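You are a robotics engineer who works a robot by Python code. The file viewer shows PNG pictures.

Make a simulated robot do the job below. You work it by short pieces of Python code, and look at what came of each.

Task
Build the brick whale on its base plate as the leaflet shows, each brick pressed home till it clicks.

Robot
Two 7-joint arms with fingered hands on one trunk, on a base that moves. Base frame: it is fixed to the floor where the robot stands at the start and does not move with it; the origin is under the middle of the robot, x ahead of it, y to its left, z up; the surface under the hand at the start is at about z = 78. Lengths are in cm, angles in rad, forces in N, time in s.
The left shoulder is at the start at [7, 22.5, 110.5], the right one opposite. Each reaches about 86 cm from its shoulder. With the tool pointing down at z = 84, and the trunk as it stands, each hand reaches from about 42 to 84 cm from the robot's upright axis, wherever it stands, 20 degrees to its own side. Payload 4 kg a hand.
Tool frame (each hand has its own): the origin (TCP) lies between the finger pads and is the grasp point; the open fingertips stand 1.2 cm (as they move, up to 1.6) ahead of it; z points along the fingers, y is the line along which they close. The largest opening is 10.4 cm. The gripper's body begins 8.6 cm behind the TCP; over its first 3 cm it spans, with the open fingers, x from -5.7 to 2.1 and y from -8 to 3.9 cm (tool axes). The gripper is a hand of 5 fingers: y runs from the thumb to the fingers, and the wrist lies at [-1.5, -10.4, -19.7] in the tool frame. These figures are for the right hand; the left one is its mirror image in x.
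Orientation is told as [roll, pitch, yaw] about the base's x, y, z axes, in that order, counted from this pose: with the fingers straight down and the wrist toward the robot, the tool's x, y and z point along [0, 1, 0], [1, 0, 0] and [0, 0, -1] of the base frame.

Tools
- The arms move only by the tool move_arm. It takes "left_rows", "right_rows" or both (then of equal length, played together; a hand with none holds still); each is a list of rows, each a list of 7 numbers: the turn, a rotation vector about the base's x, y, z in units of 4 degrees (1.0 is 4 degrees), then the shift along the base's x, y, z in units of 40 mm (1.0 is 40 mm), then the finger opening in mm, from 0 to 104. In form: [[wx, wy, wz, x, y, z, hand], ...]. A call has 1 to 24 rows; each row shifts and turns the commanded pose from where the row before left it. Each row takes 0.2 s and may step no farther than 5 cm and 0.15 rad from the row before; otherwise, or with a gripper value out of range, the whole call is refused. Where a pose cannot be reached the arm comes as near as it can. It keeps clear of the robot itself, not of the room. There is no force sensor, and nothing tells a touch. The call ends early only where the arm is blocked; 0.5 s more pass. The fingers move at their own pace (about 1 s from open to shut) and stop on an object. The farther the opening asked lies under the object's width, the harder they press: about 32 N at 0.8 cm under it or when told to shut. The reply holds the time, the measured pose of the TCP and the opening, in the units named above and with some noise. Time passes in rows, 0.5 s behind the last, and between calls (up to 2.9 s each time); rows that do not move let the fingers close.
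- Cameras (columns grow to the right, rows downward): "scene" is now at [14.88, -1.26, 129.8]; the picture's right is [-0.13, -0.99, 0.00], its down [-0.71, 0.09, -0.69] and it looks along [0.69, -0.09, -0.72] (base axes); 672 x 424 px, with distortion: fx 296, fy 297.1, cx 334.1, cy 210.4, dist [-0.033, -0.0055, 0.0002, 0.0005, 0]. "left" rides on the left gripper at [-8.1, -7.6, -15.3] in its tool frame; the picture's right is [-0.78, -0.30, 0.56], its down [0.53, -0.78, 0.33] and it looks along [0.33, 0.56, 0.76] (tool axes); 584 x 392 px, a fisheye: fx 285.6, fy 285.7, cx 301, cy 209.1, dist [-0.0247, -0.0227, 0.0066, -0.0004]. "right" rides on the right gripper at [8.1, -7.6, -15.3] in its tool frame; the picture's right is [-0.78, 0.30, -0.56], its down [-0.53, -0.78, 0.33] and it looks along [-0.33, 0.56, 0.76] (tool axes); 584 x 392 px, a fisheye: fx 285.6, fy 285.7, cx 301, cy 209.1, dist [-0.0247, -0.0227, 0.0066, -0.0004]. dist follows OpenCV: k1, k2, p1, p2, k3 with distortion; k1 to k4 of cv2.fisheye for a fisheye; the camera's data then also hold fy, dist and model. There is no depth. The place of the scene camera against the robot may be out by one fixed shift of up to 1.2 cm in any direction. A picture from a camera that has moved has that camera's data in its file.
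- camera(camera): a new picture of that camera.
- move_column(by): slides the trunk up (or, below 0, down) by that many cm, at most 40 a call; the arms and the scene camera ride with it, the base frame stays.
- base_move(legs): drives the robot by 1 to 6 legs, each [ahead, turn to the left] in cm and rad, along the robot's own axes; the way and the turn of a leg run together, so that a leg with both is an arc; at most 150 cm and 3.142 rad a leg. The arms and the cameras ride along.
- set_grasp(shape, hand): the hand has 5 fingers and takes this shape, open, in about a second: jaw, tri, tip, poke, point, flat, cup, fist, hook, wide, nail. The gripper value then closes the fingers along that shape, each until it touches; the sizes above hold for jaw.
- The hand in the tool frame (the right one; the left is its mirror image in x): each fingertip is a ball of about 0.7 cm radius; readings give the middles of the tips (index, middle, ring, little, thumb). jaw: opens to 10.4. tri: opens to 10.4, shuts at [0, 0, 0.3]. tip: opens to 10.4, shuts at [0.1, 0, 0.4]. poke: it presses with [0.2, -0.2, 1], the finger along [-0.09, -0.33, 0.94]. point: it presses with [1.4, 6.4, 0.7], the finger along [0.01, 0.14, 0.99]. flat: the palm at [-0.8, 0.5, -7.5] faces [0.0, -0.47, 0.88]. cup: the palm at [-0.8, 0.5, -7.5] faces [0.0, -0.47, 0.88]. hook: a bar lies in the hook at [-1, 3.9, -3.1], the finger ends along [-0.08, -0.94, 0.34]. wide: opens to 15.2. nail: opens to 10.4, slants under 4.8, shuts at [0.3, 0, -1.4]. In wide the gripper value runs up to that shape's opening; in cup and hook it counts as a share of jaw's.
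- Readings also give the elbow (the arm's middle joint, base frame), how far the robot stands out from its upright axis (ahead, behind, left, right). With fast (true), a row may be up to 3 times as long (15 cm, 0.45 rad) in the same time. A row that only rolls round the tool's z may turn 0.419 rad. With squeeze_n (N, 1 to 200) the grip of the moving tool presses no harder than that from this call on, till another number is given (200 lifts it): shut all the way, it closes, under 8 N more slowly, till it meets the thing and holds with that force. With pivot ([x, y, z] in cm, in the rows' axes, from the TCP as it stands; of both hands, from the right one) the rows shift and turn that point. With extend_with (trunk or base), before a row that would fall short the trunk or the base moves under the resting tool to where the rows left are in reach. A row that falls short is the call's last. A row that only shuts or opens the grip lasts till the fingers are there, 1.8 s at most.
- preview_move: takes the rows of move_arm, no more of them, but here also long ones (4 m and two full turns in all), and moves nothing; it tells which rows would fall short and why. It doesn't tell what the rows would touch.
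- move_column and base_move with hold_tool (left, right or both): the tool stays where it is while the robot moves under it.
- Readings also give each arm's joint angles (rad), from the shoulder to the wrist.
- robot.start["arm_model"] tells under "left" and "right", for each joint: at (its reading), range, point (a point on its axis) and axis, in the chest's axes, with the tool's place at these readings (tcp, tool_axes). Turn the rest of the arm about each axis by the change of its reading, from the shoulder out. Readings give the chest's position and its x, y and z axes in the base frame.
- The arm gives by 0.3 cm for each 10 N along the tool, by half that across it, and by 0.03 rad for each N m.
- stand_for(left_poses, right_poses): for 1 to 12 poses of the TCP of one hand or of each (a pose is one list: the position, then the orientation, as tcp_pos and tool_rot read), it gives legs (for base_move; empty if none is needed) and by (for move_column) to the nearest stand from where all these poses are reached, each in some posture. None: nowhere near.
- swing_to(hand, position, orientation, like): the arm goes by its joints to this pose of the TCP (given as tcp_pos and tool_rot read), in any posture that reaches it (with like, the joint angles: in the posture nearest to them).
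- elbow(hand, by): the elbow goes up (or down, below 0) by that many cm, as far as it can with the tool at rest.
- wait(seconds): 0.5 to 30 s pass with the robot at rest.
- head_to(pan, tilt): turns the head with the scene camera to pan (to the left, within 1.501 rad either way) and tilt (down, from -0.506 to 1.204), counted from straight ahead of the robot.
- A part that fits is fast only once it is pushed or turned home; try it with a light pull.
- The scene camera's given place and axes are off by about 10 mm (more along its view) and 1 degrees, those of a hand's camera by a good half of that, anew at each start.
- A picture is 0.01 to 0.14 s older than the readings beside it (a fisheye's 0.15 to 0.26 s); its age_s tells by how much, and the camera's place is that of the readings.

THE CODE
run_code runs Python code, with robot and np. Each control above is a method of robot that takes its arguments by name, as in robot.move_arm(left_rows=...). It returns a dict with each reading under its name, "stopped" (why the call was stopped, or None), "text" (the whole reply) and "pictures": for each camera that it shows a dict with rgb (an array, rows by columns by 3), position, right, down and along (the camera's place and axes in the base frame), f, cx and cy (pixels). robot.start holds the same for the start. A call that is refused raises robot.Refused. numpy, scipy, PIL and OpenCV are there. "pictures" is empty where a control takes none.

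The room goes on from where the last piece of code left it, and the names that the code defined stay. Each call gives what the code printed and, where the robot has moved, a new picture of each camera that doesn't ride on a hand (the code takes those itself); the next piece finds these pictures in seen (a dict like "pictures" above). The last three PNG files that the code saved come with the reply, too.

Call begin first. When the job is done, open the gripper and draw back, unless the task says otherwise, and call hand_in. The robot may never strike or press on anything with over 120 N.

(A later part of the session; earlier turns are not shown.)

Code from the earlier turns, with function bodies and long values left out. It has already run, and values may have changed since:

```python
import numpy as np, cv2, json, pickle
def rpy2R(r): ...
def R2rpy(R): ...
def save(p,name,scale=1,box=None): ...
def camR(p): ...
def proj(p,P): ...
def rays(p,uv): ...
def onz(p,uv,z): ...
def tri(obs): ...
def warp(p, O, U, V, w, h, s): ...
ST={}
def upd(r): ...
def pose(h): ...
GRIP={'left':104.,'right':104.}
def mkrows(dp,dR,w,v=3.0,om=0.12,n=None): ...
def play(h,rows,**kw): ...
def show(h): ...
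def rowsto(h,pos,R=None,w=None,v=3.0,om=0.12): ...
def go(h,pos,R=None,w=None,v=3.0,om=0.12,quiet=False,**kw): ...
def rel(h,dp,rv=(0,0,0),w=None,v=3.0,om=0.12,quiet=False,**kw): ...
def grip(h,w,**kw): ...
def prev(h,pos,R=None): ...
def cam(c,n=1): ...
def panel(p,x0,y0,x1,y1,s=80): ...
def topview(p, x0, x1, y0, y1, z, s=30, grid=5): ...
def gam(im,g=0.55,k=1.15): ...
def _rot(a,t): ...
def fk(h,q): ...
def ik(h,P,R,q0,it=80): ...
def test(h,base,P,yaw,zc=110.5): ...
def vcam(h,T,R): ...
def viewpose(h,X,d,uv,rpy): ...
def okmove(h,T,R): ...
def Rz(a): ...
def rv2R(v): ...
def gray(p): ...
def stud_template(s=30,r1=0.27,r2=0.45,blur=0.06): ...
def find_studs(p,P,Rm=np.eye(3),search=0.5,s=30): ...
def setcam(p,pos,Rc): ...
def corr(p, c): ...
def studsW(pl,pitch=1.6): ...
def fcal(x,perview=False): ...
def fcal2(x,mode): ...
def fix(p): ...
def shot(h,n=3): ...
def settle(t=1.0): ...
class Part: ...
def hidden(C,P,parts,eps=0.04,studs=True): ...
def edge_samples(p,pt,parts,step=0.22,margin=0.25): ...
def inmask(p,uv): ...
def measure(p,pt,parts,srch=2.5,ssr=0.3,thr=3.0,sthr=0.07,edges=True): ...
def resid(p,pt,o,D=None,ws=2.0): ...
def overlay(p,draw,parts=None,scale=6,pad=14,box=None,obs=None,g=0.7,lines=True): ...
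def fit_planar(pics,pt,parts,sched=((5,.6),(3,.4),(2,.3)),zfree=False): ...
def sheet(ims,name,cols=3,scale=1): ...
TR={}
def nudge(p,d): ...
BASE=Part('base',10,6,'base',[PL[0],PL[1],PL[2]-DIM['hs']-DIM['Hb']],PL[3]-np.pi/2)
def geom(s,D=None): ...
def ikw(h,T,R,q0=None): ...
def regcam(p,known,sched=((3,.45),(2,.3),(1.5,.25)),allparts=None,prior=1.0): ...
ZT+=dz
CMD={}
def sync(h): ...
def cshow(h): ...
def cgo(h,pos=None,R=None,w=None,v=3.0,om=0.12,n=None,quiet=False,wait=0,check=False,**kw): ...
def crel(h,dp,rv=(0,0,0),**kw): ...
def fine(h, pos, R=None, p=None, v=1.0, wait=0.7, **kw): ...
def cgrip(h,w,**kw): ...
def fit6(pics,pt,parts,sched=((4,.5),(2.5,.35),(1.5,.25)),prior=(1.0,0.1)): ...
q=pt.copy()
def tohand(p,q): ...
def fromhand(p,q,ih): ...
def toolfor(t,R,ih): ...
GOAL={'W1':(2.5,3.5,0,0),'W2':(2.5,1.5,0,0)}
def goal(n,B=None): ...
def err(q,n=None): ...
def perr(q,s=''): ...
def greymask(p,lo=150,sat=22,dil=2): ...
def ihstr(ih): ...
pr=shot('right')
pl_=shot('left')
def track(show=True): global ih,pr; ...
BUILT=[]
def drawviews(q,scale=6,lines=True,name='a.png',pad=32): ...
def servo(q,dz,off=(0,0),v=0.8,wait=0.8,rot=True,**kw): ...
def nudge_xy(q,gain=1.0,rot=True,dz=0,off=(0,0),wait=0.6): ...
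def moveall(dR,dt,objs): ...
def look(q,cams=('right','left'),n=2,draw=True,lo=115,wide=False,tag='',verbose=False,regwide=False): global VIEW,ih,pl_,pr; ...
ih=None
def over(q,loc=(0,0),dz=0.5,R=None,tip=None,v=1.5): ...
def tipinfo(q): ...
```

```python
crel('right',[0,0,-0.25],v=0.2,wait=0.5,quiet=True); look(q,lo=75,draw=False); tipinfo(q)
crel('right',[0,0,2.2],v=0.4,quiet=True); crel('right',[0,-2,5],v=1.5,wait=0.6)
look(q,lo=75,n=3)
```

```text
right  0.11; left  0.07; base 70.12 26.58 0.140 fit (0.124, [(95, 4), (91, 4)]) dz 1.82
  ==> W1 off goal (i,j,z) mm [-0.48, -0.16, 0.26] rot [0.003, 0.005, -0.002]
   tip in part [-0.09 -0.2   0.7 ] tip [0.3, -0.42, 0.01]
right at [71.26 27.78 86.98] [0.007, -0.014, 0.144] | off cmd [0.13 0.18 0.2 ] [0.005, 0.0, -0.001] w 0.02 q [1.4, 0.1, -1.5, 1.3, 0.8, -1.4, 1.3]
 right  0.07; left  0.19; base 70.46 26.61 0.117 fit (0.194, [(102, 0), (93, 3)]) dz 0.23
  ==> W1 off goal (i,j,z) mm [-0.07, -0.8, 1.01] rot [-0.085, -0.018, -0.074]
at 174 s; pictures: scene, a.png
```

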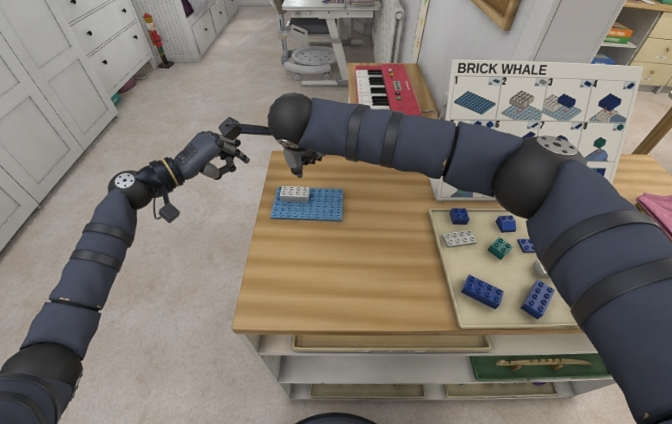

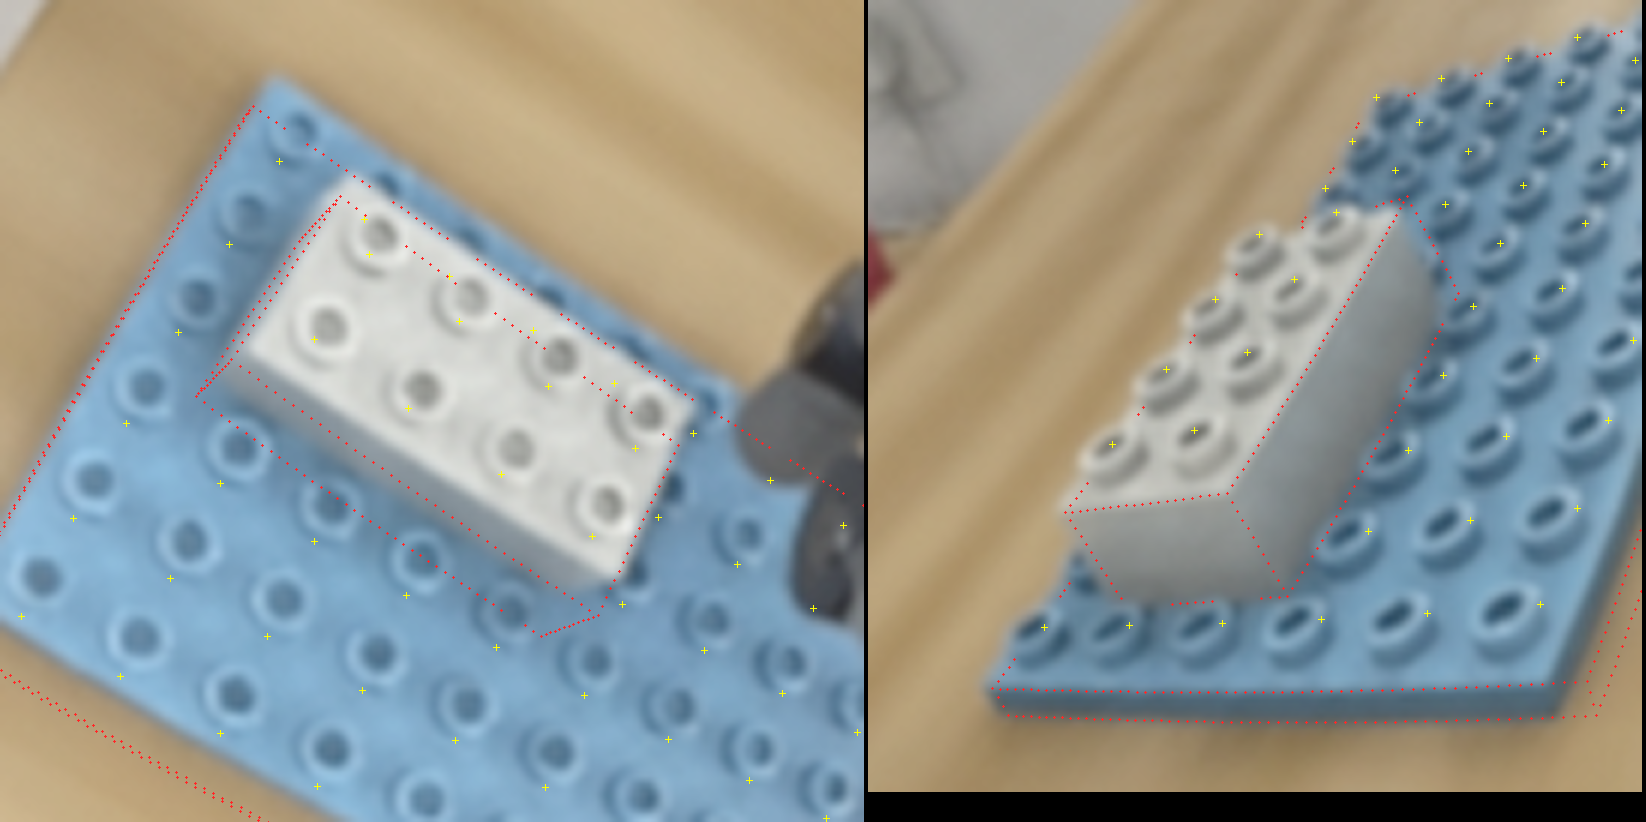

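```python
h13=r'''
def relocate(pics,extra=()):
    s=20; c=BASE.t; z=c[2]+0.5; M=0
    for p in pics:
        im=topview(p,c[0]-10,c[0]+10,c[1]-13,c[1]+13,z,s,0).astype(float)+1
        r,g,b=im[...,0],im[...,1],im[...,2]
        M=M+((b/r>1.4)&(g/b>0.65)&(g/b<0.92)&(b>70))*1.0-((r/b>1.35)&(r>50))*1.0
    M=M.astype(np.float32); best=None; y0=BASE.yaw()+np.pi/2
    for a in y0+np.arange(-0.15,0.151,0.01):
        X,Y=np.meshgrid(-(np.arange(-7*s,7*s+1))/s,-(np.arange(-10*s,10*s+1))/s,indexing='ij')
        u=X*np.cos(a)+Y*np.sin(a); v=-X*np.sin(a)+Y*np.cos(a)
        T=(np.clip((4.8-abs(u))*s+.5,0,1)*np.clip((8-abs(v))*s+.5,0,1)).astype(np.float32)
        C=cv2.matchTemplate(M,T,cv2.TM_CCORR); j,i=np.unravel_index(C.argmax(),C.shape)
        if best is None or C[j,i]>best[0]: best=(C[j,i],a,c[0]+10-(j+7*s)/s,c[1]+13-(i+10*s)/s)
    dR=Rz(best[1]-y0); dt=np.r_[best[2:],c[2]]-dR@c
    if np.hypot(best[2]-c[0],best[3]-c[1])>0.2 or abs(best[1]-y0)>0.025:
        moveall(dR,dt,[BASE]+BUILT+list(extra)); print(' relocated',np.round(best[1:],3).tolist())
def seat(q):
    q.t,q.R=goal(q.name)
'''
open('h13.py','w').write(h13); exec(h13)
relocate([shot('right',1),shot('left',1)]); seat(q)
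look(q,lo=75,n=3,regwide=True)
```

```text
relocated [0.097, 70.714, 26.759]
 right  0.10; left  0.08; base 70.82 26.66 0.095 fit (0.138, [(127, 8), (89, 6)]) dz 0.21
  ==> W1 off goal (i,j,z) mm [-0.24, -0.13, 0.56] rot [0.007, -0.003, -0.003]
at 174 s; pictures: a.png
```

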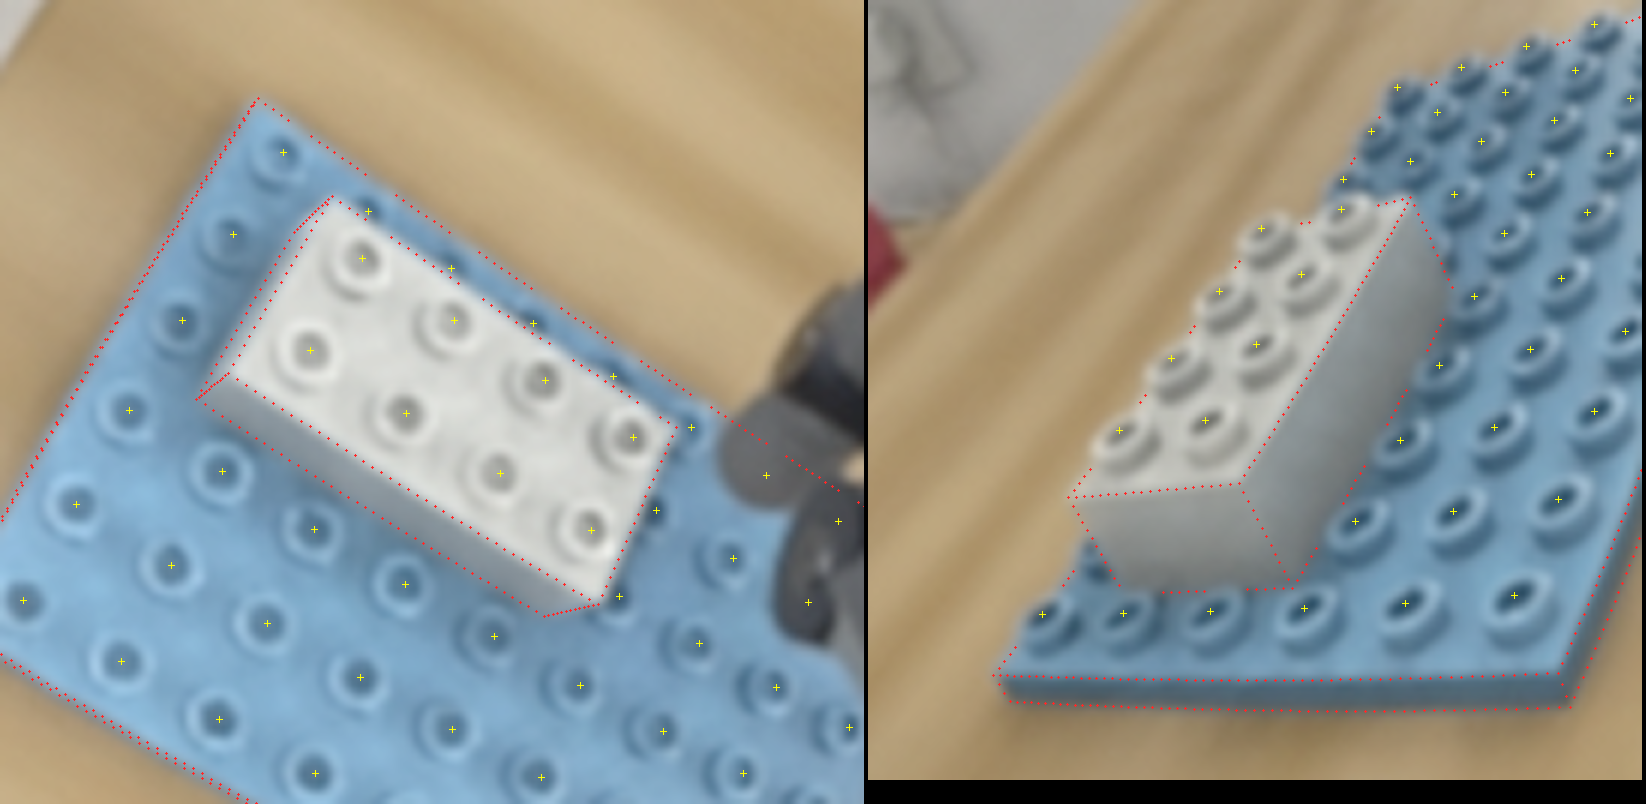

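```python
seat(q); BUILT.append(q); TR.pop('W1')
h14=r'''
def shape(s,w=None,h='right'):
    upd(robot.set_grasp(shape=s,hand=h))
    if w is not None: cgrip(h,w,squeeze_n=200)
def travel(T,R,zs=91,h='right'):
    R=np.asarray(R,float); R=rpy2R(R) if R.shape==(3,) else R
    c=CMD[h][0]
    if c[2]<zs-0.5: cgo(h,[c[0],c[1],zs],v=2,quiet=True)
    cgo(h,[T[0],T[1],max(zs,T[2])],R,check=True,quiet=True)
    cgo(h,T,R,v=2,check=True,wait=0.8)
def hover(n,psi,w,loc=(0,0),z=5,sh='tri',rp=(0,0)):
    global q,pr
    q=TR[n]; X=q.W([loc[0],loc[1],0])
    if ST['right_shape']!=sh: shape(sh)
    cgrip('right',w,squeeze_n=200)
    travel([X[0],X[1],ZT+z],Rz(psi)@rpy2R([rp[0],rp[1],0]))
    refit()
def refit(lo=75):
    global pr
    pr=shot('right',2); pr['mask']=greymask(pr,lo); old=q.copy()
    print(fit_planar([pr],q,list(TR.values()),((4,.5),(2,.3))),q,'moved',np.round(q.t-old.t,2))
    save(overlay(pr,[q],list(TR.values()),scale=4,pad=75),'a.png')
def track(lo=75,show=True,wide=False):
    global ih,pr
    pr=shot('right',2); pr['mask']=greymask(pr,lo)
    if ih is not None: fromhand(pr,q,ih)
    m=fit6([pr],q,[q],sched=((7,.7),(4,.5),(2.5,.35),(1.5,.25)) if wide else ((4,.5),(2.5,.35),(1.5,.25))); ih=tohand(pr,q)
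    if show: print(m,ihstr(ih),'w',ST['right_width'],[ST['right_fingertips'][k] for k in(0,1,4)],q)
def take(psi,zg=1.7,loc=(0,0),sq=10,rp=(0,0),lift=True):
    global ih
    X=q.W([loc[0],loc[1],0]); R=Rz(psi)@rpy2R([rp[0],rp[1],0])
    fine('right',[X[0],X[1],ZT+zg+1.5],R,pr,quiet=True,v=1.0)
    refit(); X=q.W([loc[0],loc[1],0])
    fine('right',[X[0],X[1],ZT+zg],R,pr,v=0.5)
    cgrip('right',0,squeeze_n=sq); settle(1.0); ih=None; track(wide=True)
    if lift:
        crel('right',[0,0,1.5],v=0.5,quiet=True); crel('right',[0,0,4],v=1.5,wait=0.5,quiet=True); track()
    save(overlay(pr,[q],scale=6,pad=40),'a.png')
'''
open('h14.py','w').write(h14); exec(h14)
crel('right',[-4,-8,4],quiet=True)
hover('W2',TR['W2'].yaw()+np.pi,82)
```

```text
width 8.44 [[0.84, 4.65, 0.51], [-0.89, 4.6, 0.4], [-2.48, -0.8, -5.57], [-3.63, -0.74, -6.26], [-0.05, -4.65, 0.42]]
right at [ 60.28 -24.1   83.52] [0.007, -0.005, 1.716] | off cmd [ 0.1   0.3  -0.01] [0.004, 0.008, 0.001] w 8.45 q [1.2, 1.4, -1.3, 1.5, 2.2, -1.4, -1.6]
(np.float64(0.10197375461690056), 138) W2 t=[60.164 -24.440 78.534] rpy=[0.000 0.000 -1.428] moved [-0.02 -0.04  0.  ]
at 183 s; pictures: scene, a.png
```

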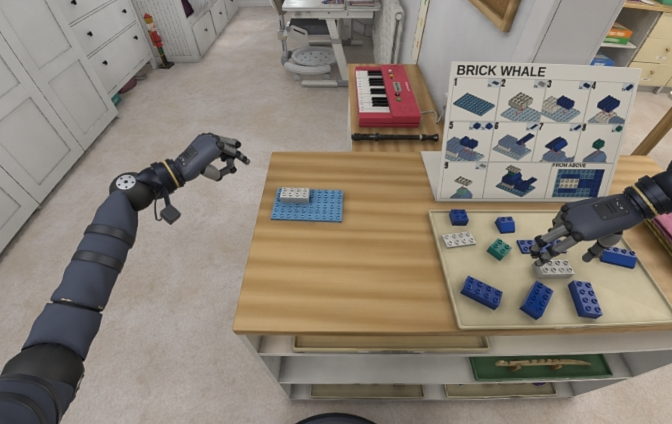

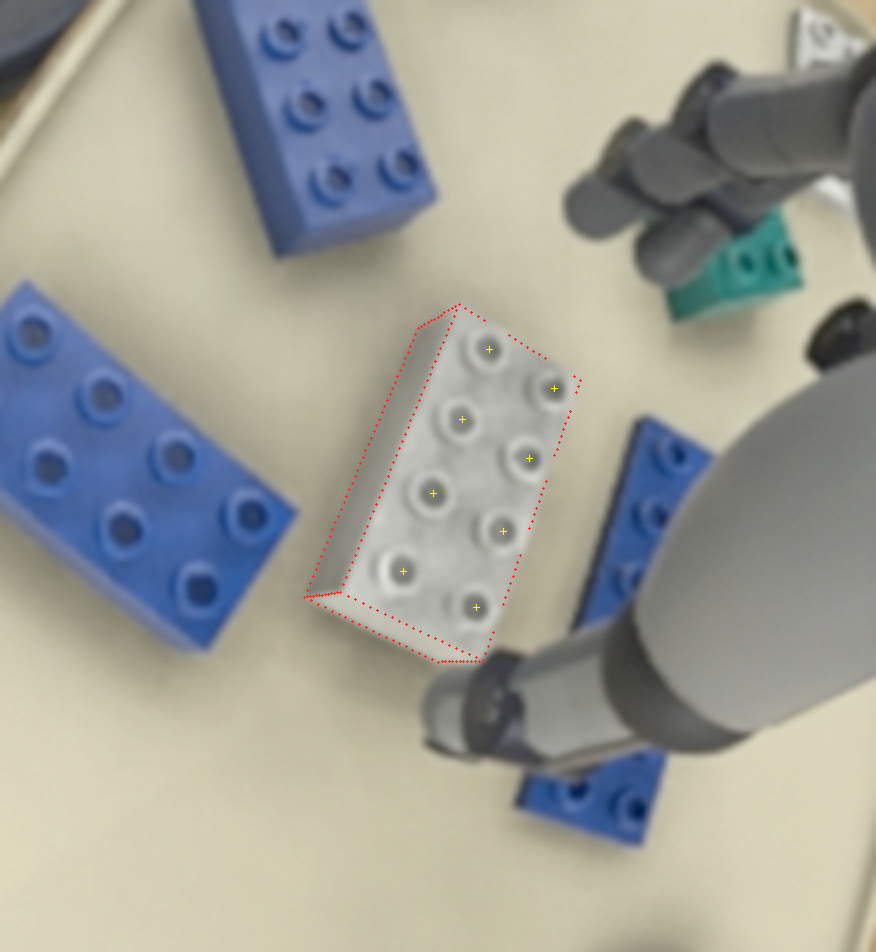

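```python
take(q.yaw()+np.pi)
```

```text
(np.float64(0.10684075109166845), 133) W2 t=[60.091 -24.370 78.534] rpy=[0.000 0.000 -1.430] moved [-0.07  0.07  0.  ]
right at [ 60.29 -24.38  80.26] [-0.002, 0.002, 1.716] | off cmd [ 0.15  0.23 -0.01] [-0.001, 0.003, 0.004] w 8.45 q [1.1, 1.4, -1.3, 1.5, 2.2, -1.3, -1.6]
width 6.39 [[0.94, 3.2, 0.46], [-0.96, 3.53, 0.38], [-2.44, -0.72, -5.5], [-3.63, -0.74, -6.26], [-0.03, -4.49, 0.28]]
(0.098, [(87, 8)]) in hand [0.131, -0.483, 1.699] [-0.03, -0.005, 3.122] w 5.71 [[0.75, 3.3, 0.39], [-0.84, 3.23, 0.45], [-0.07, -4.26, 0.35]] W2 t=[60.162 -24.944 78.545] rpy=[-0.028 -0.009 -1.446]
(0.112, [(85, 8)]) in hand [0.137, -0.509, 1.644] [-0.017, -0.01, 3.12] w 5.71 [[0.75, 3.3, 0.39], [-0.84, 3.23, 0.45], [-0.07, -4.26, 0.35]] W2 t=[60.160 -25.163 84.072] rpy=[-0.016 -0.013 -1.448]
at 191 s; pictures: scene, a.png
```

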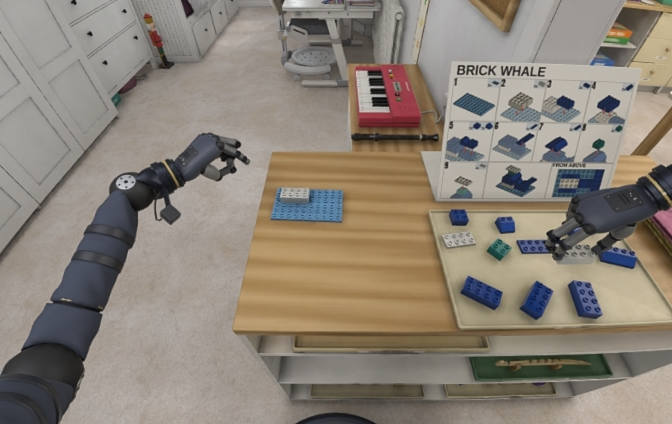

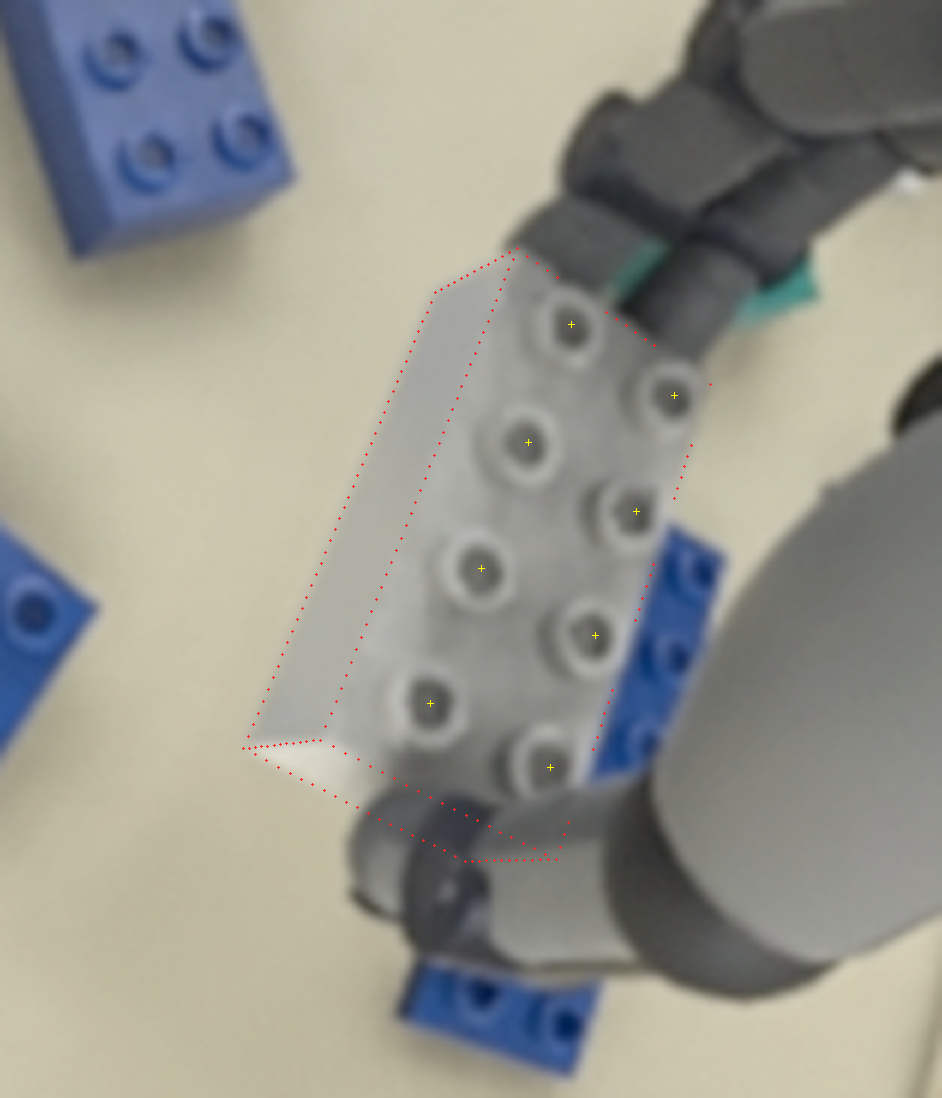

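```python
GOAL.update({'B1':(6.5,2.5,0,0),'B2':(1.5,2.5,1.92,np.pi/2),'B3':(3.5,2.5,1.92,np.pi/2),'s22':(5.5,2.5,1.92,np.pi/2),'b22':(7.5,2.5,1.92,0),
 'P6':(8.5,2.5,3.84,np.pi/2),'S1':(1.5,2.5,3.84,-np.pi/2),'S2':(3.5,2.5,3.84,np.pi/2),'G':(2.5,2.5,5.76,0),'P4':(2.5,2.5,7.68,0)})
def carry(dz=3,off=(0,0),zs=91,via=True):
    t,R=goal(q.name); T,Rt=toolfor(t+BASE.R@[off[0],off[1],dz],R,ih); print('tool',T,R2rpy(Rt))
    TR.pop(q.name,None)
    travel(T,Rt,max(zs,T[2]))
crel('left',[0,2,0],wait=0.5)
carry(3.2,(0,-0.3))
look(q,lo=75)
save(pl_,'b.png',2)
```

```text
left at [73.56 43.1  87.33] [0.002, -0.897, -0.699] | off cmd [-0.13 -0.03  0.01] [0.0, 0.0, -0.001] w 0.0 q [0.5, 0.6, -0.2, 1.3, 2.0, -0.8, -1.3]
tool [68.67 30.17 83.59] [-0.02 -0.01  1.69]
right at [68.71 30.53 83.72] [-0.015, -0.013, 1.69] | off cmd [0.04 0.36 0.13] [0.003, 0.003, 0.003] w 5.81 q [1.4, 0.0, -1.4, 0.9, 1.8, -1.1, -0.8]
 right  0.08; left  0.07; base 70.74 26.65 0.095 fit (0.136, [(90, 8), (68, 0)]) in hand [0.079, -0.496, 1.735] [0.0, -0.007, 3.123] w 5.81 dz 0.03
  ==> W2 off goal (i,j,z) mm [-4.26, -1.53, 31.43] rot [0.015, 0.004, 0.006]
at 200 s; pictures: scene, a.png, b.png
```

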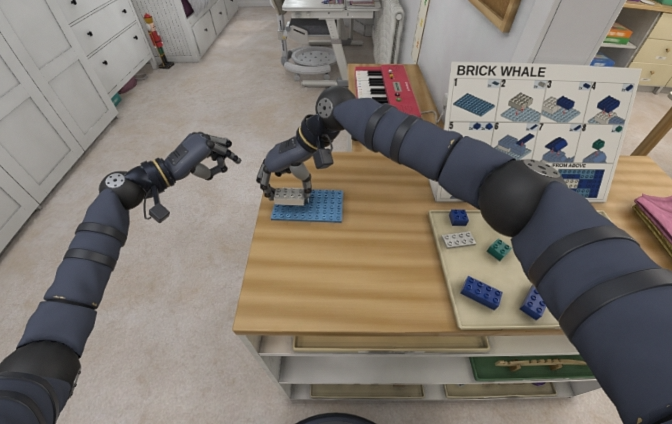

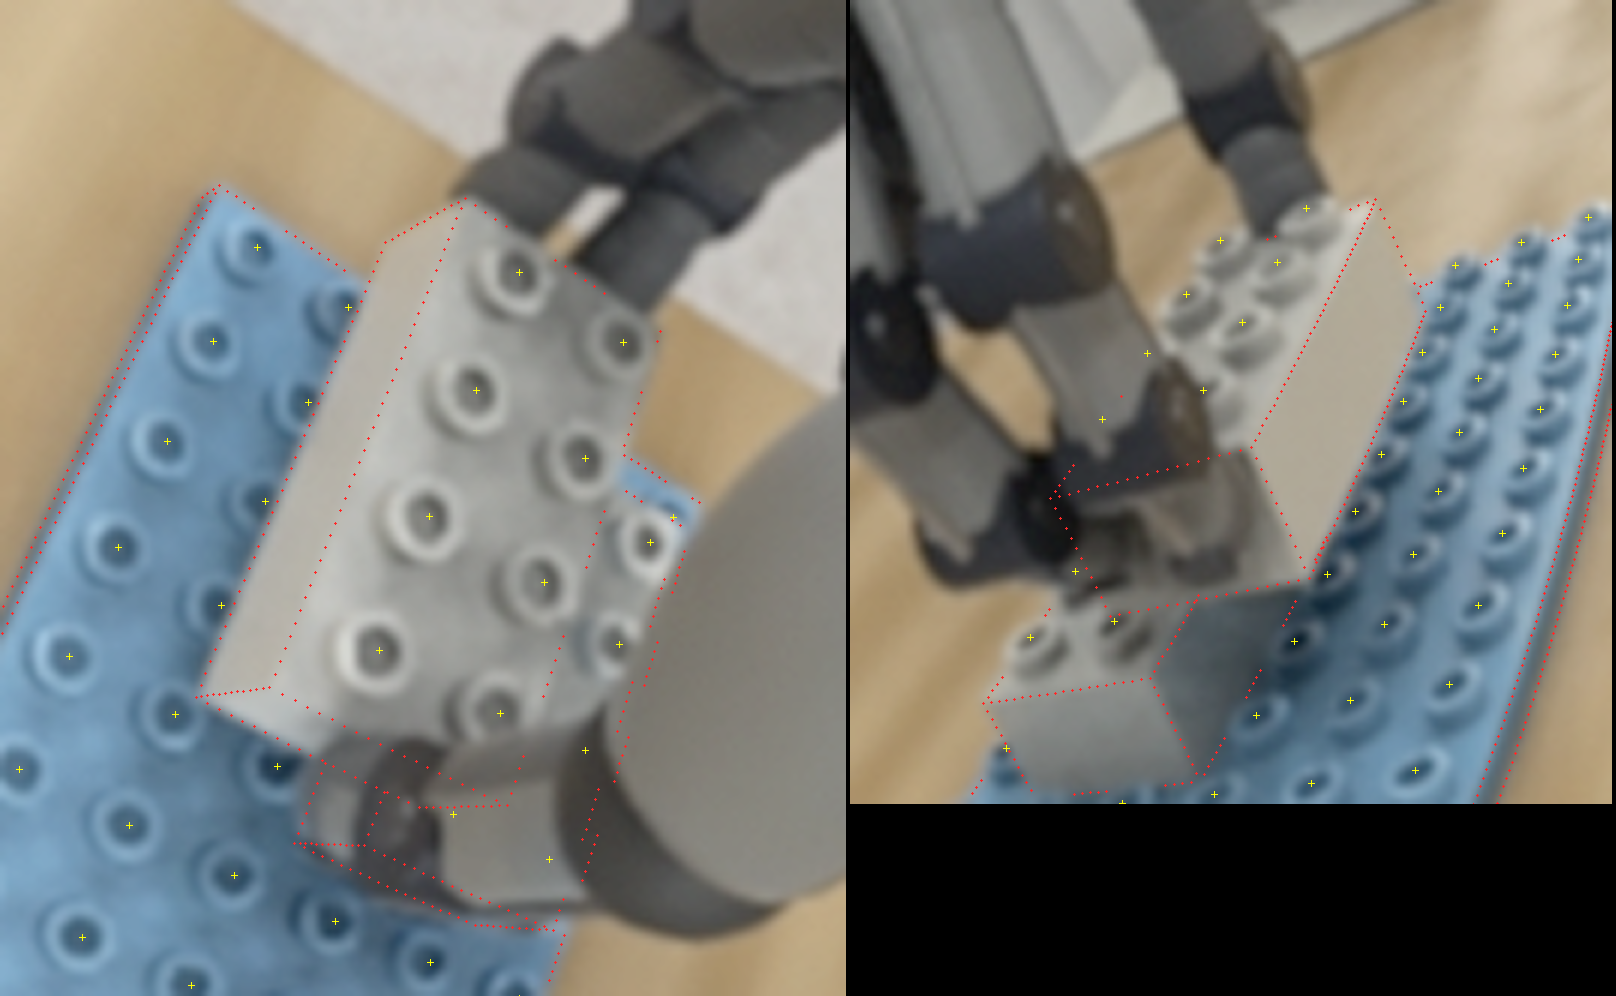

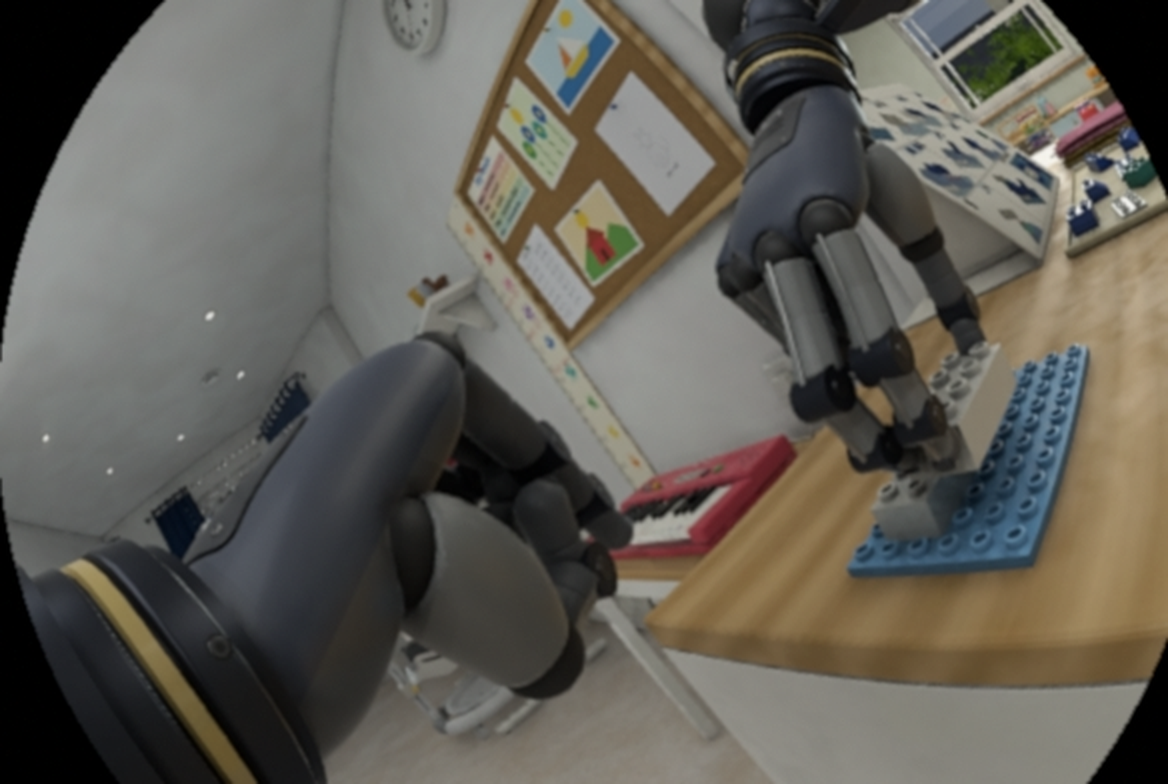

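```python
h15=r'''
def align(lo,dz=0.65,off=(0,0),tol=0.035,it=5,gain=0.75):
    for k in range(it):
        e,r=err(q); d=e-[off[0],off[1],dz]
        if np.abs(d[:2]).max()<tol and abs(r[2])<0.012 and np.abs(r[:2]).max()<0.025 and abs(d[2])<0.15: return True
        rv=-r*gain*(np.abs(r)>[0.018,0.018,0.006]); dR=rv2R(BASE.R@rv)
        dT=-BASE.R@(d*gain*(np.abs(d)>[0.015,0.015,0.06]))+dR@(pr['T']-q.t)-(pr['T']-q.t)
        crel('right',dT,BASE.R@rv,v=0.2,om=0.03,wait=0.6,quiet=True); look(q,lo=lo,draw=False)
    return False
def down(d,lo,draw=False,dxy=(0,0)):
    crel('right',BASE.R@[dxy[0],dxy[1],-d],v=0.15,wait=0.5,quiet=True); look(q,lo=lo,draw=draw)
'''
open('h15.py','w').write(h15); exec(h15)
servo(q,2.6,(0,-0.25)); look(q,lo=75,draw=False)
servo(q,0.9,(0,-0.25),v=0.5); look(q,lo=75,draw=False)
print(align(75,off=(-0.02,-0.04))); drawviews(q)
```

```text
right  0.08; left  0.07; base 70.78 26.62 0.095 fit (0.117, [(89, 8), (69, 0)]) in hand [0.128, -0.457, 1.739] [-0.016, -0.009, 3.107] w 5.81 dz -0.04
  ==> W2 off goal (i,j,z) mm [0.2, -2.12, 25.27] rot [-0.021, -0.009, -0.017]
 right  0.03; left  0.08; base 70.76 26.61 0.096 fit (0.13, [(90, 8), (69, 1)]) in hand [0.111, -0.482, 1.706] [-0.019, -0.012, 3.119] w 5.73 dz -0.02
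  ==> W2 off goal (i,j,z) mm [2.99, -3.75, 9.53] rot [-0.007, -0.002, 0.008]
 right  0.03; left  0.06; base 70.78 26.62 0.096 fit (0.108, [(83, 8), (64, 1)]) in hand [0.106, -0.474, 1.746] [-0.019, -0.01, 3.113] w 5.84 dz -0.07
  ==> W2 off goal (i,j,z) mm [-0.04, -0.64, 6.38] rot [0.002, 0.0, -0.006]
True
at 205 s; pictures: scene, a.png
```

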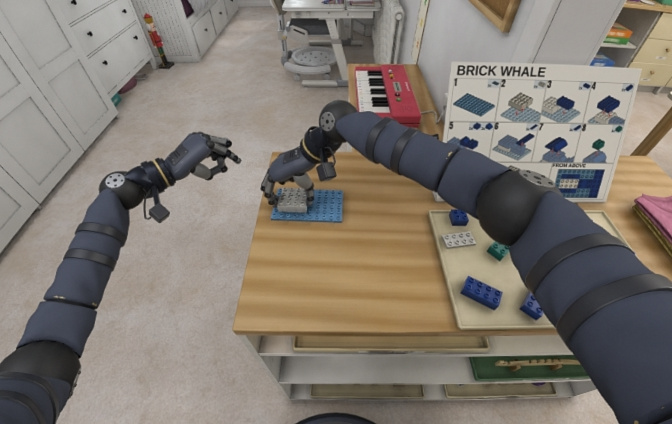

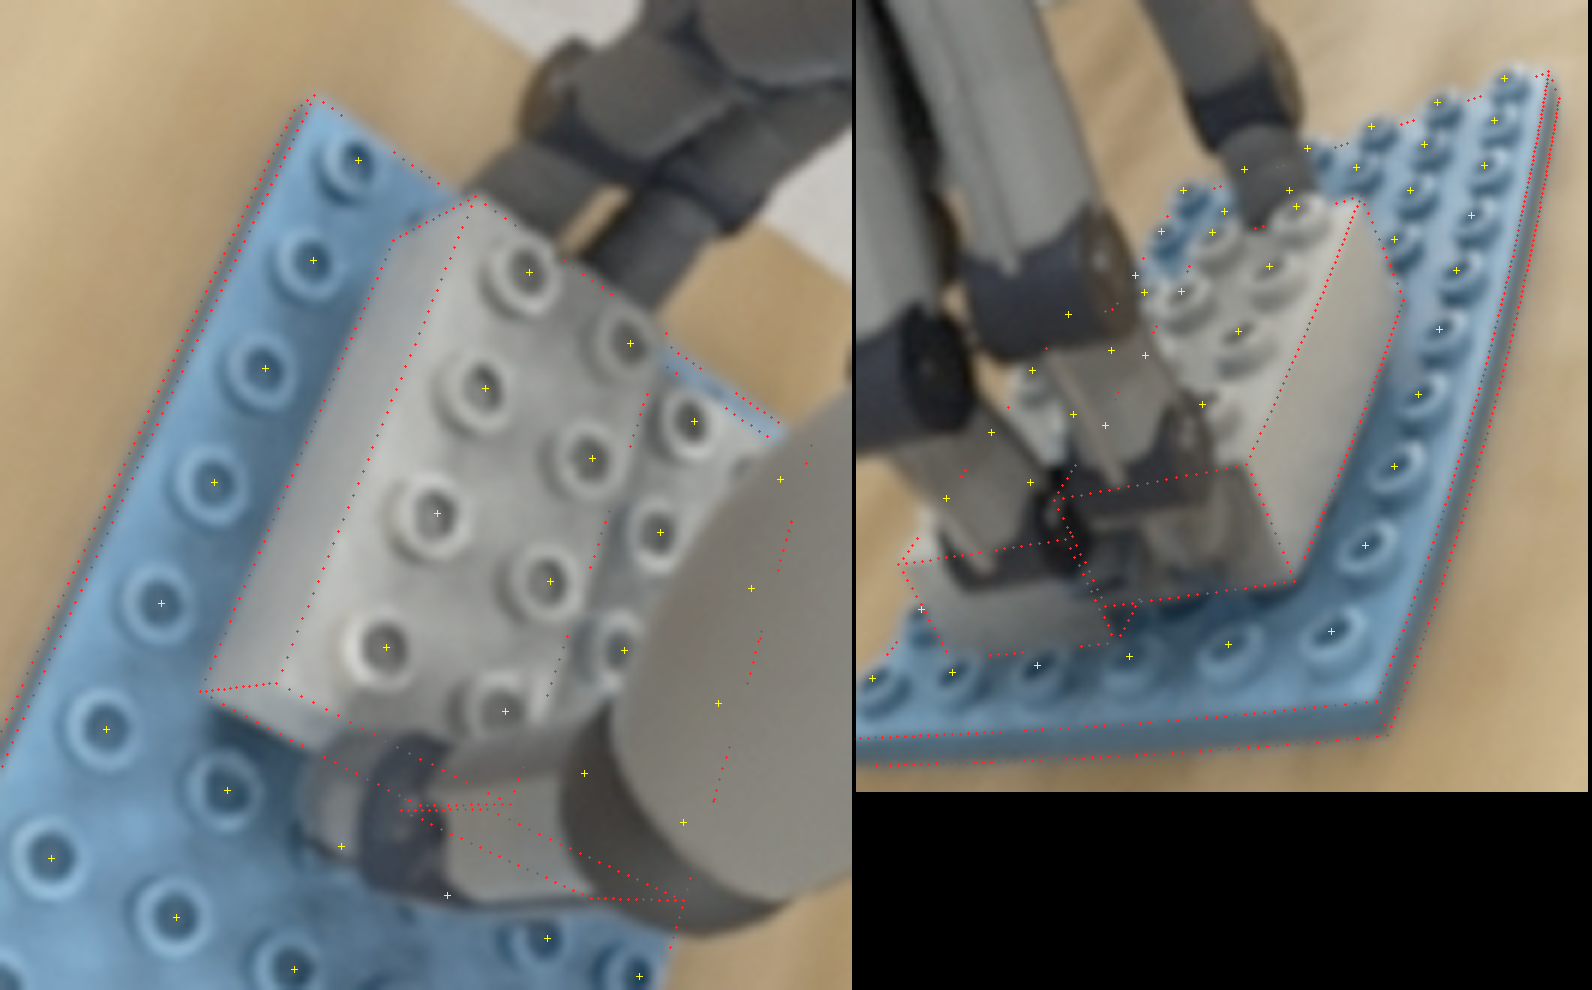

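```python
down(0.3,75,dxy=(0,0.03)); down(0.3,75); down(0.25,75,True)
```

```text
right  0.04; left  0.07; base 70.78 26.63 0.096 fit (0.109, [(91, 8), (65, 1)]) in hand [0.068, -0.462, 1.747] [-0.027, -0.008, 3.13] w 5.78 dz 0.06
  ==> W2 off goal (i,j,z) mm [-0.79, -0.24, 4.59] rot [-0.008, 0.002, 0.012]
 right  0.05; left  0.07; base 70.76 26.66 0.097 fit (0.105, [(89, 8), (65, 2)]) in hand [0.074, -0.5, 1.687] [-0.029, -0.013, 3.131] w 5.86 dz 0.27
  ==> W2 off goal (i,j,z) mm [-0.77, -0.32, 4.39] rot [-0.006, -0.006, 0.013]
 right  0.05; left  0.08; base 70.84 26.73 0.098 fit (0.117, [(86, 8), (66, 3)]) in hand [0.091, -0.503, 1.624] [-0.028, -0.021, 3.123] w 5.87 dz 0.45
  ==> W2 off goal (i,j,z) mm [-0.87, -0.12, 4.24] rot [-0.004, -0.014, 0.005]
at 209 s; pictures: scene, a.png
```

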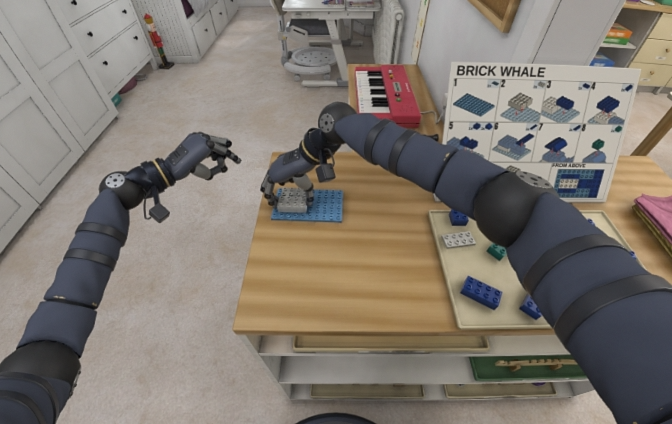

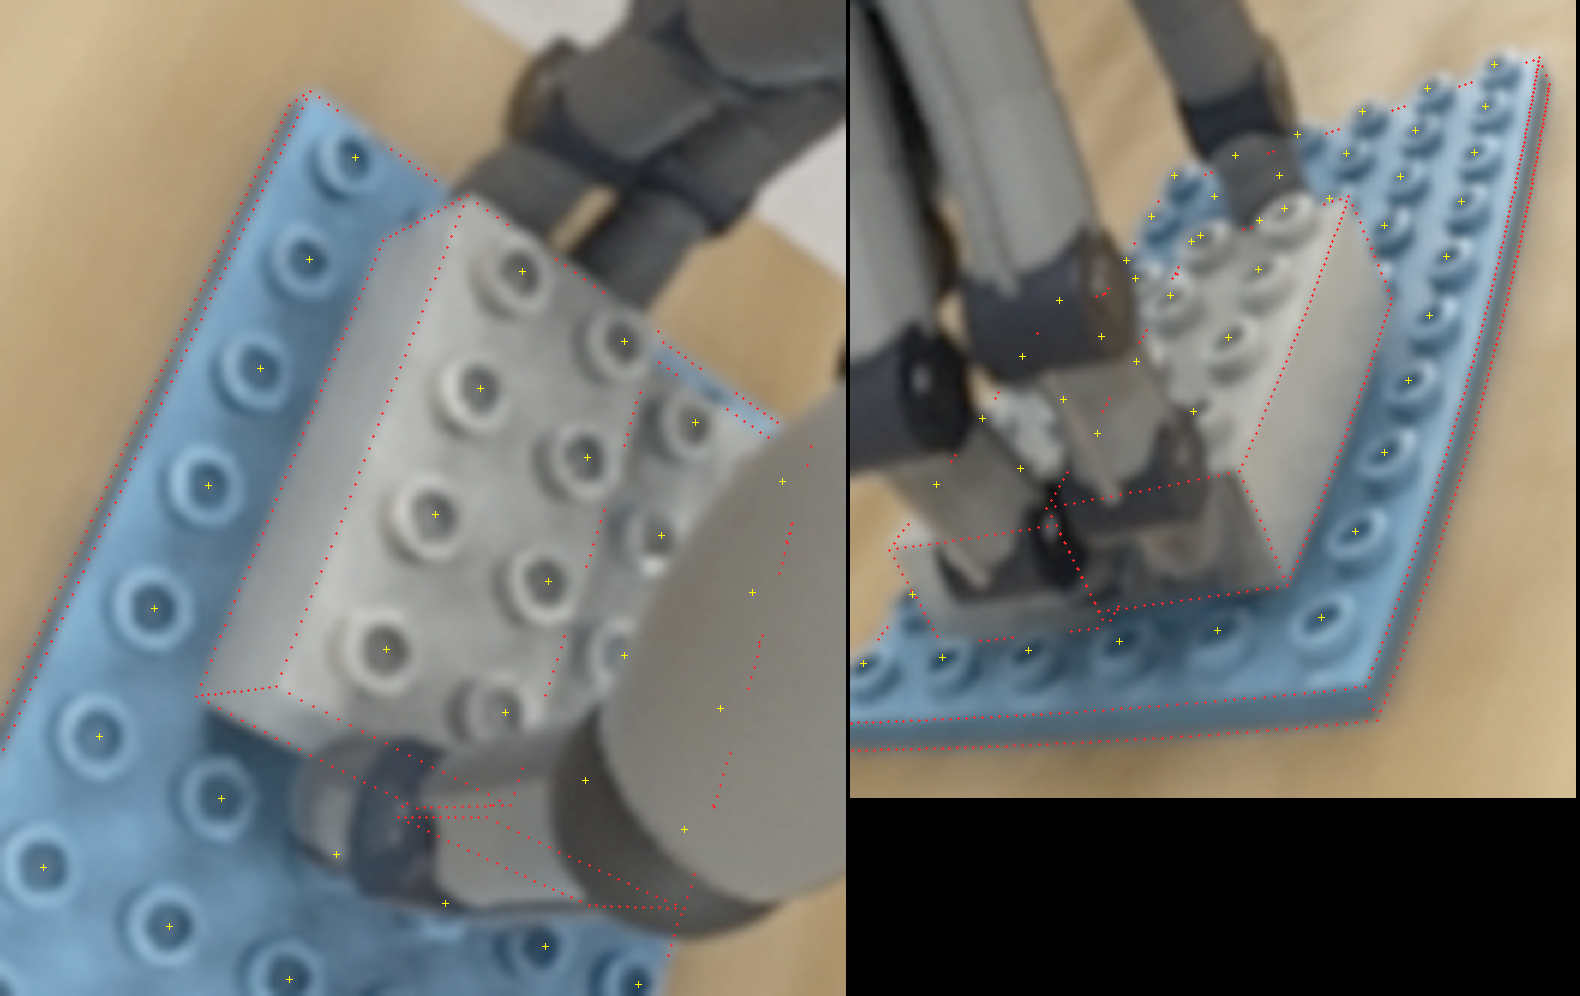

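```python
down(-0.55,75); 
print(align(75,dz=0.52,off=(-0.02,-0.02),tol=0.02))
down(0.25,75); down(0.25,75,True)
```

```text
right  0.04; left  0.14; base 70.65 26.62 0.093 fit (0.129, [(83, 8), (65, 3)]) in hand [0.121, -0.511, 1.683] [-0.02, -0.022, 3.11] w 5.66 dz 0.07
  ==> W2 off goal (i,j,z) mm [0.02, -0.08, 5.35] rot [0.001, -0.012, -0.003]
 right  0.05; left  0.06; base 70.62 26.61 0.090 fit (0.122, [(85, 8), (65, 2)]) in hand [0.117, -0.531, 1.65] [-0.017, -0.02, 3.115] w 5.73 dz 0.07
  ==> W2 off goal (i,j,z) mm [0.2, -0.07, 5.68] rot [0.004, -0.01, 0.003]
 right  0.05; left  0.07; base 70.76 26.64 0.093 fit (0.12, [(88, 8), (64, 2)]) in hand [0.075, -0.535, 1.66] [-0.018, -0.016, 3.128] w 5.80 dz 0.15
  ==> W2 off goal (i,j,z) mm [0.02, -0.46, 6.41] rot [0.003, -0.005, 0.014]
 right  0.04; left  0.05; base 70.83 26.67 0.094 fit (0.115, [(88, 8), (64, 2)]) in hand [0.096, -0.504, 1.66] [-0.023, -0.014, 3.131] w 5.71 dz 0.11
  ==> W2 off goal (i,j,z) mm [-0.34, -0.49, 5.12] rot [-0.001, -0.003, 0.007]
 right  0.05; left  0.07; base 70.83 26.68 0.094 fit (0.097, [(87, 8), (65, 2)]) in hand [0.156, -0.504, 1.657] [-0.03, -0.016, 3.117] w 5.68 dz 0.08
  ==> W2 off goal (i,j,z) mm [-0.39, -0.95, 4.85] rot [-0.009, -0.007, -0.007]
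 right  0.04; left  0.06; base 70.83 26.67 0.093 fit (0.114, [(83, 8), (66, 2)]) in hand [0.131, -0.499, 1.691] [-0.028, -0.012, 3.12] w 5.82 dz 0.08
  ==> W2 off goal (i,j,z) mm [-0.61, -0.63, 4.45] rot [-0.008, -0.003, -0.004]
False
 right  0.04; left  0.07; base 70.81 26.67 0.094 fit (0.105, [(81, 8), (68, 3)]) in hand [0.138, -0.525, 1.648] [-0.03, -0.023, 3.117] w 5.81 dz 0.25
  ==> W2 off goal (i,j,z) mm [-0.53, -0.58, 4.08] rot [-0.009, -0.015, -0.007]
 right  0.04; left  0.07; base 70.86 26.72 0.093 fit (0.128, [(85, 8), (67, 3)]) in hand [0.131, -0.511, 1.613] [-0.031, -0.023, 3.118] w 5.81 dz 0.47
  ==> W2 off goal (i,j,z) mm [-0.64, -0.65, 4.14] rot [-0.009, -0.014, -0.006]
at 218 s; pictures: scene, a.png
```

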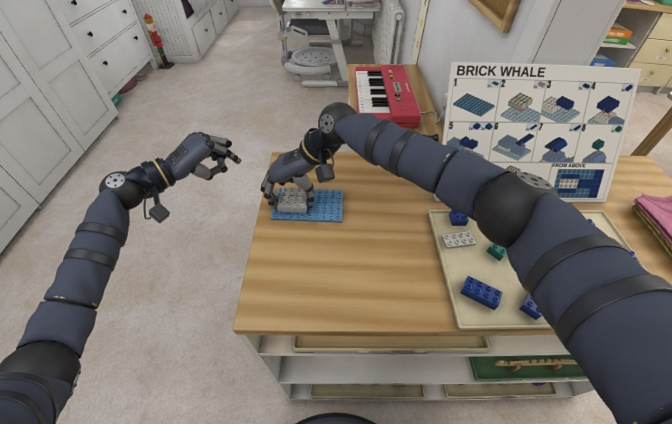

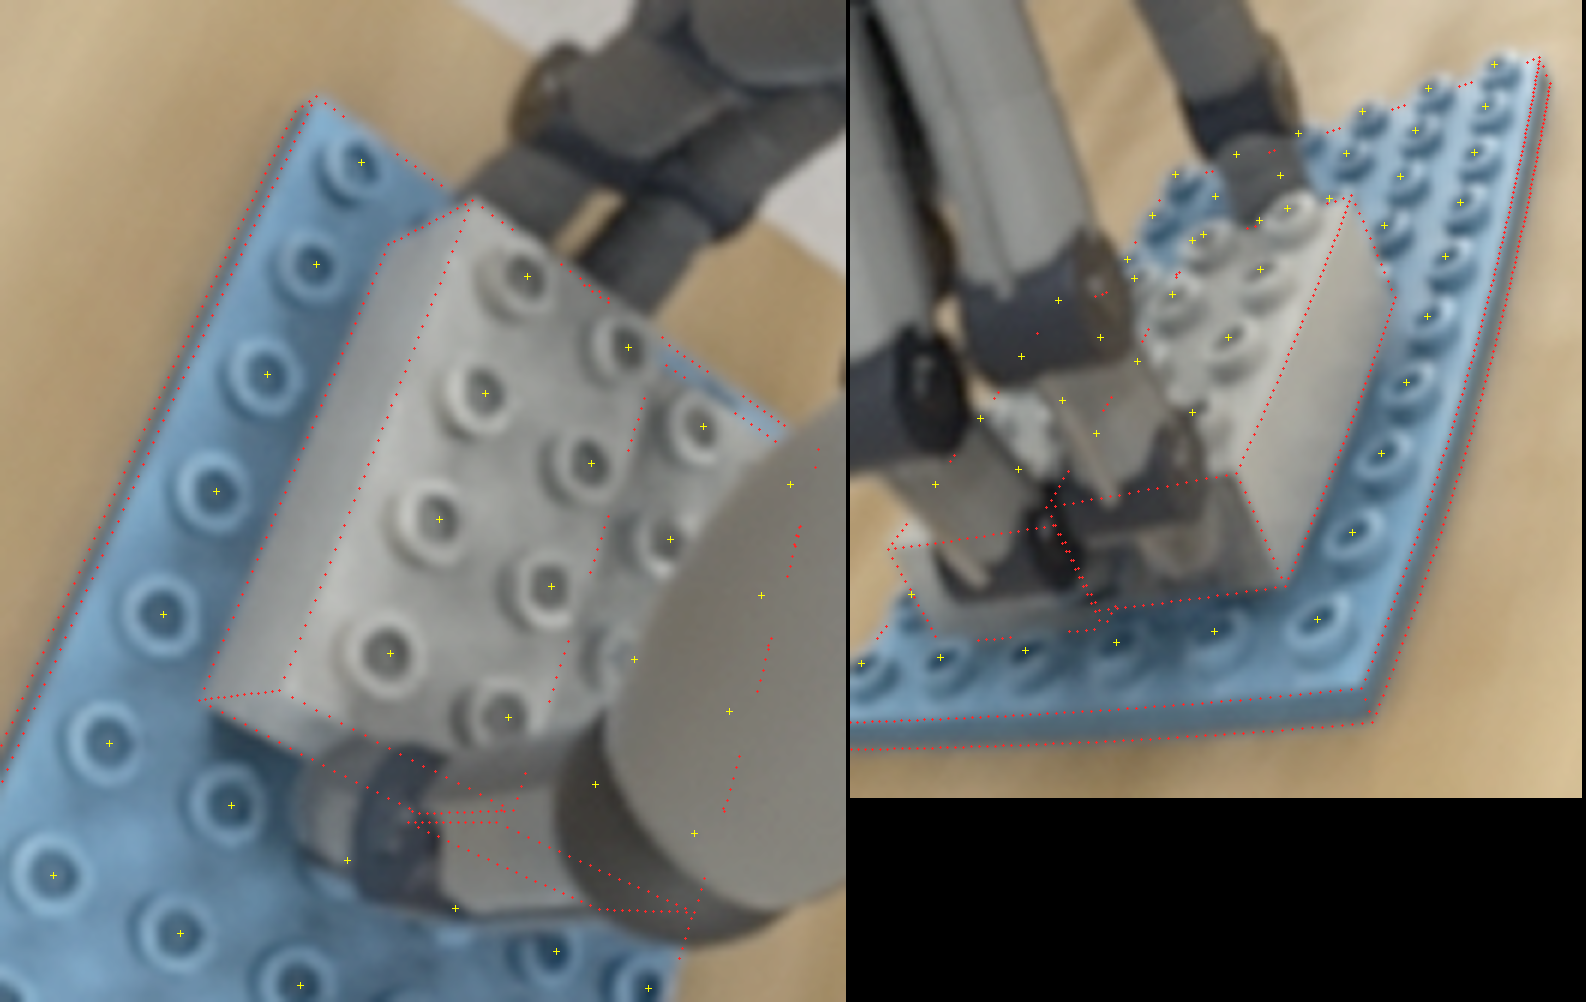

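```python
def dither(r=0.1,turns=2,n=8,dz=0.0,yaw=0.0):
    pts=[np.zeros(4)]; N=turns*n
    for k in range(1,N):
        a=2*np.pi*k/n; rr=r*min(1,k/3,(N-k)/3); pts.append(np.array([rr*np.cos(a),rr*np.sin(a),-dz*k/N,yaw*np.sin(1.5*a)*rr/r]))
    pts.append(np.array([0,0,-dz,0])); d=np.diff(pts,axis=0)
    play('right',[[0,0,float(x[3]/np.radians(4)),float(x[0]/4),float(x[1]/4),float(x[2]/4),GRIP['right']] for x in d])
    CMD['right']=(CMD['right'][0]-[0,0,dz],CMD['right'][1]); settle(0.5)
def lpx(): print('   plate in left px',np.round(proj(pl_,BASE.W([[-8,-4.8,.6],[8,-4.8,.6]])).ravel(),2))
lpx(); down(-0.28,75); lpx()
dither(0.1); look(q,lo=75,draw=False); lpx()
down(0.2,75,True); lpx()
```

```text
plate in left px [513.01 278.56 542.76 172.85]
 right  0.05; left  0.06; base 70.85 26.71 0.093 fit (0.124, [(88, 8), (65, 2)]) in hand [0.121, -0.508, 1.66] [-0.031, -0.021, 3.12] w 5.82 dz 0.24
  ==> W2 off goal (i,j,z) mm [-0.54, -0.74, 4.15] rot [-0.009, -0.012, -0.003]
   plate in left px [513.29 278.34 542.91 172.75]
 right  0.06; left  0.06; base 70.87 26.74 0.096 fit (0.133, [(86, 8), (66, 2)]) in hand [0.142, -0.528, 1.644] [-0.034, -0.015, 3.124] w 5.82 dz 0.16
  ==> W2 off goal (i,j,z) mm [0.35, -0.32, 3.56] rot [-0.012, -0.007, -0.004]
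   plate in left px [513.03 279.06 542.46 172.95]
 right  0.06; left  0.06; base 70.84 26.78 0.096 fit (0.116, [(86, 8), (66, 2)]) in hand [0.121, -0.525, 1.607] [-0.029, -0.015, 3.123] w 5.82 dz 0.33
  ==> W2 off goal (i,j,z) mm [0.42, -0.32, 3.63] rot [-0.008, -0.003, -0.003]
   plate in left px [512.48 279.15 542.18 173.04]
at 225 s; pictures: scene, a.png
```

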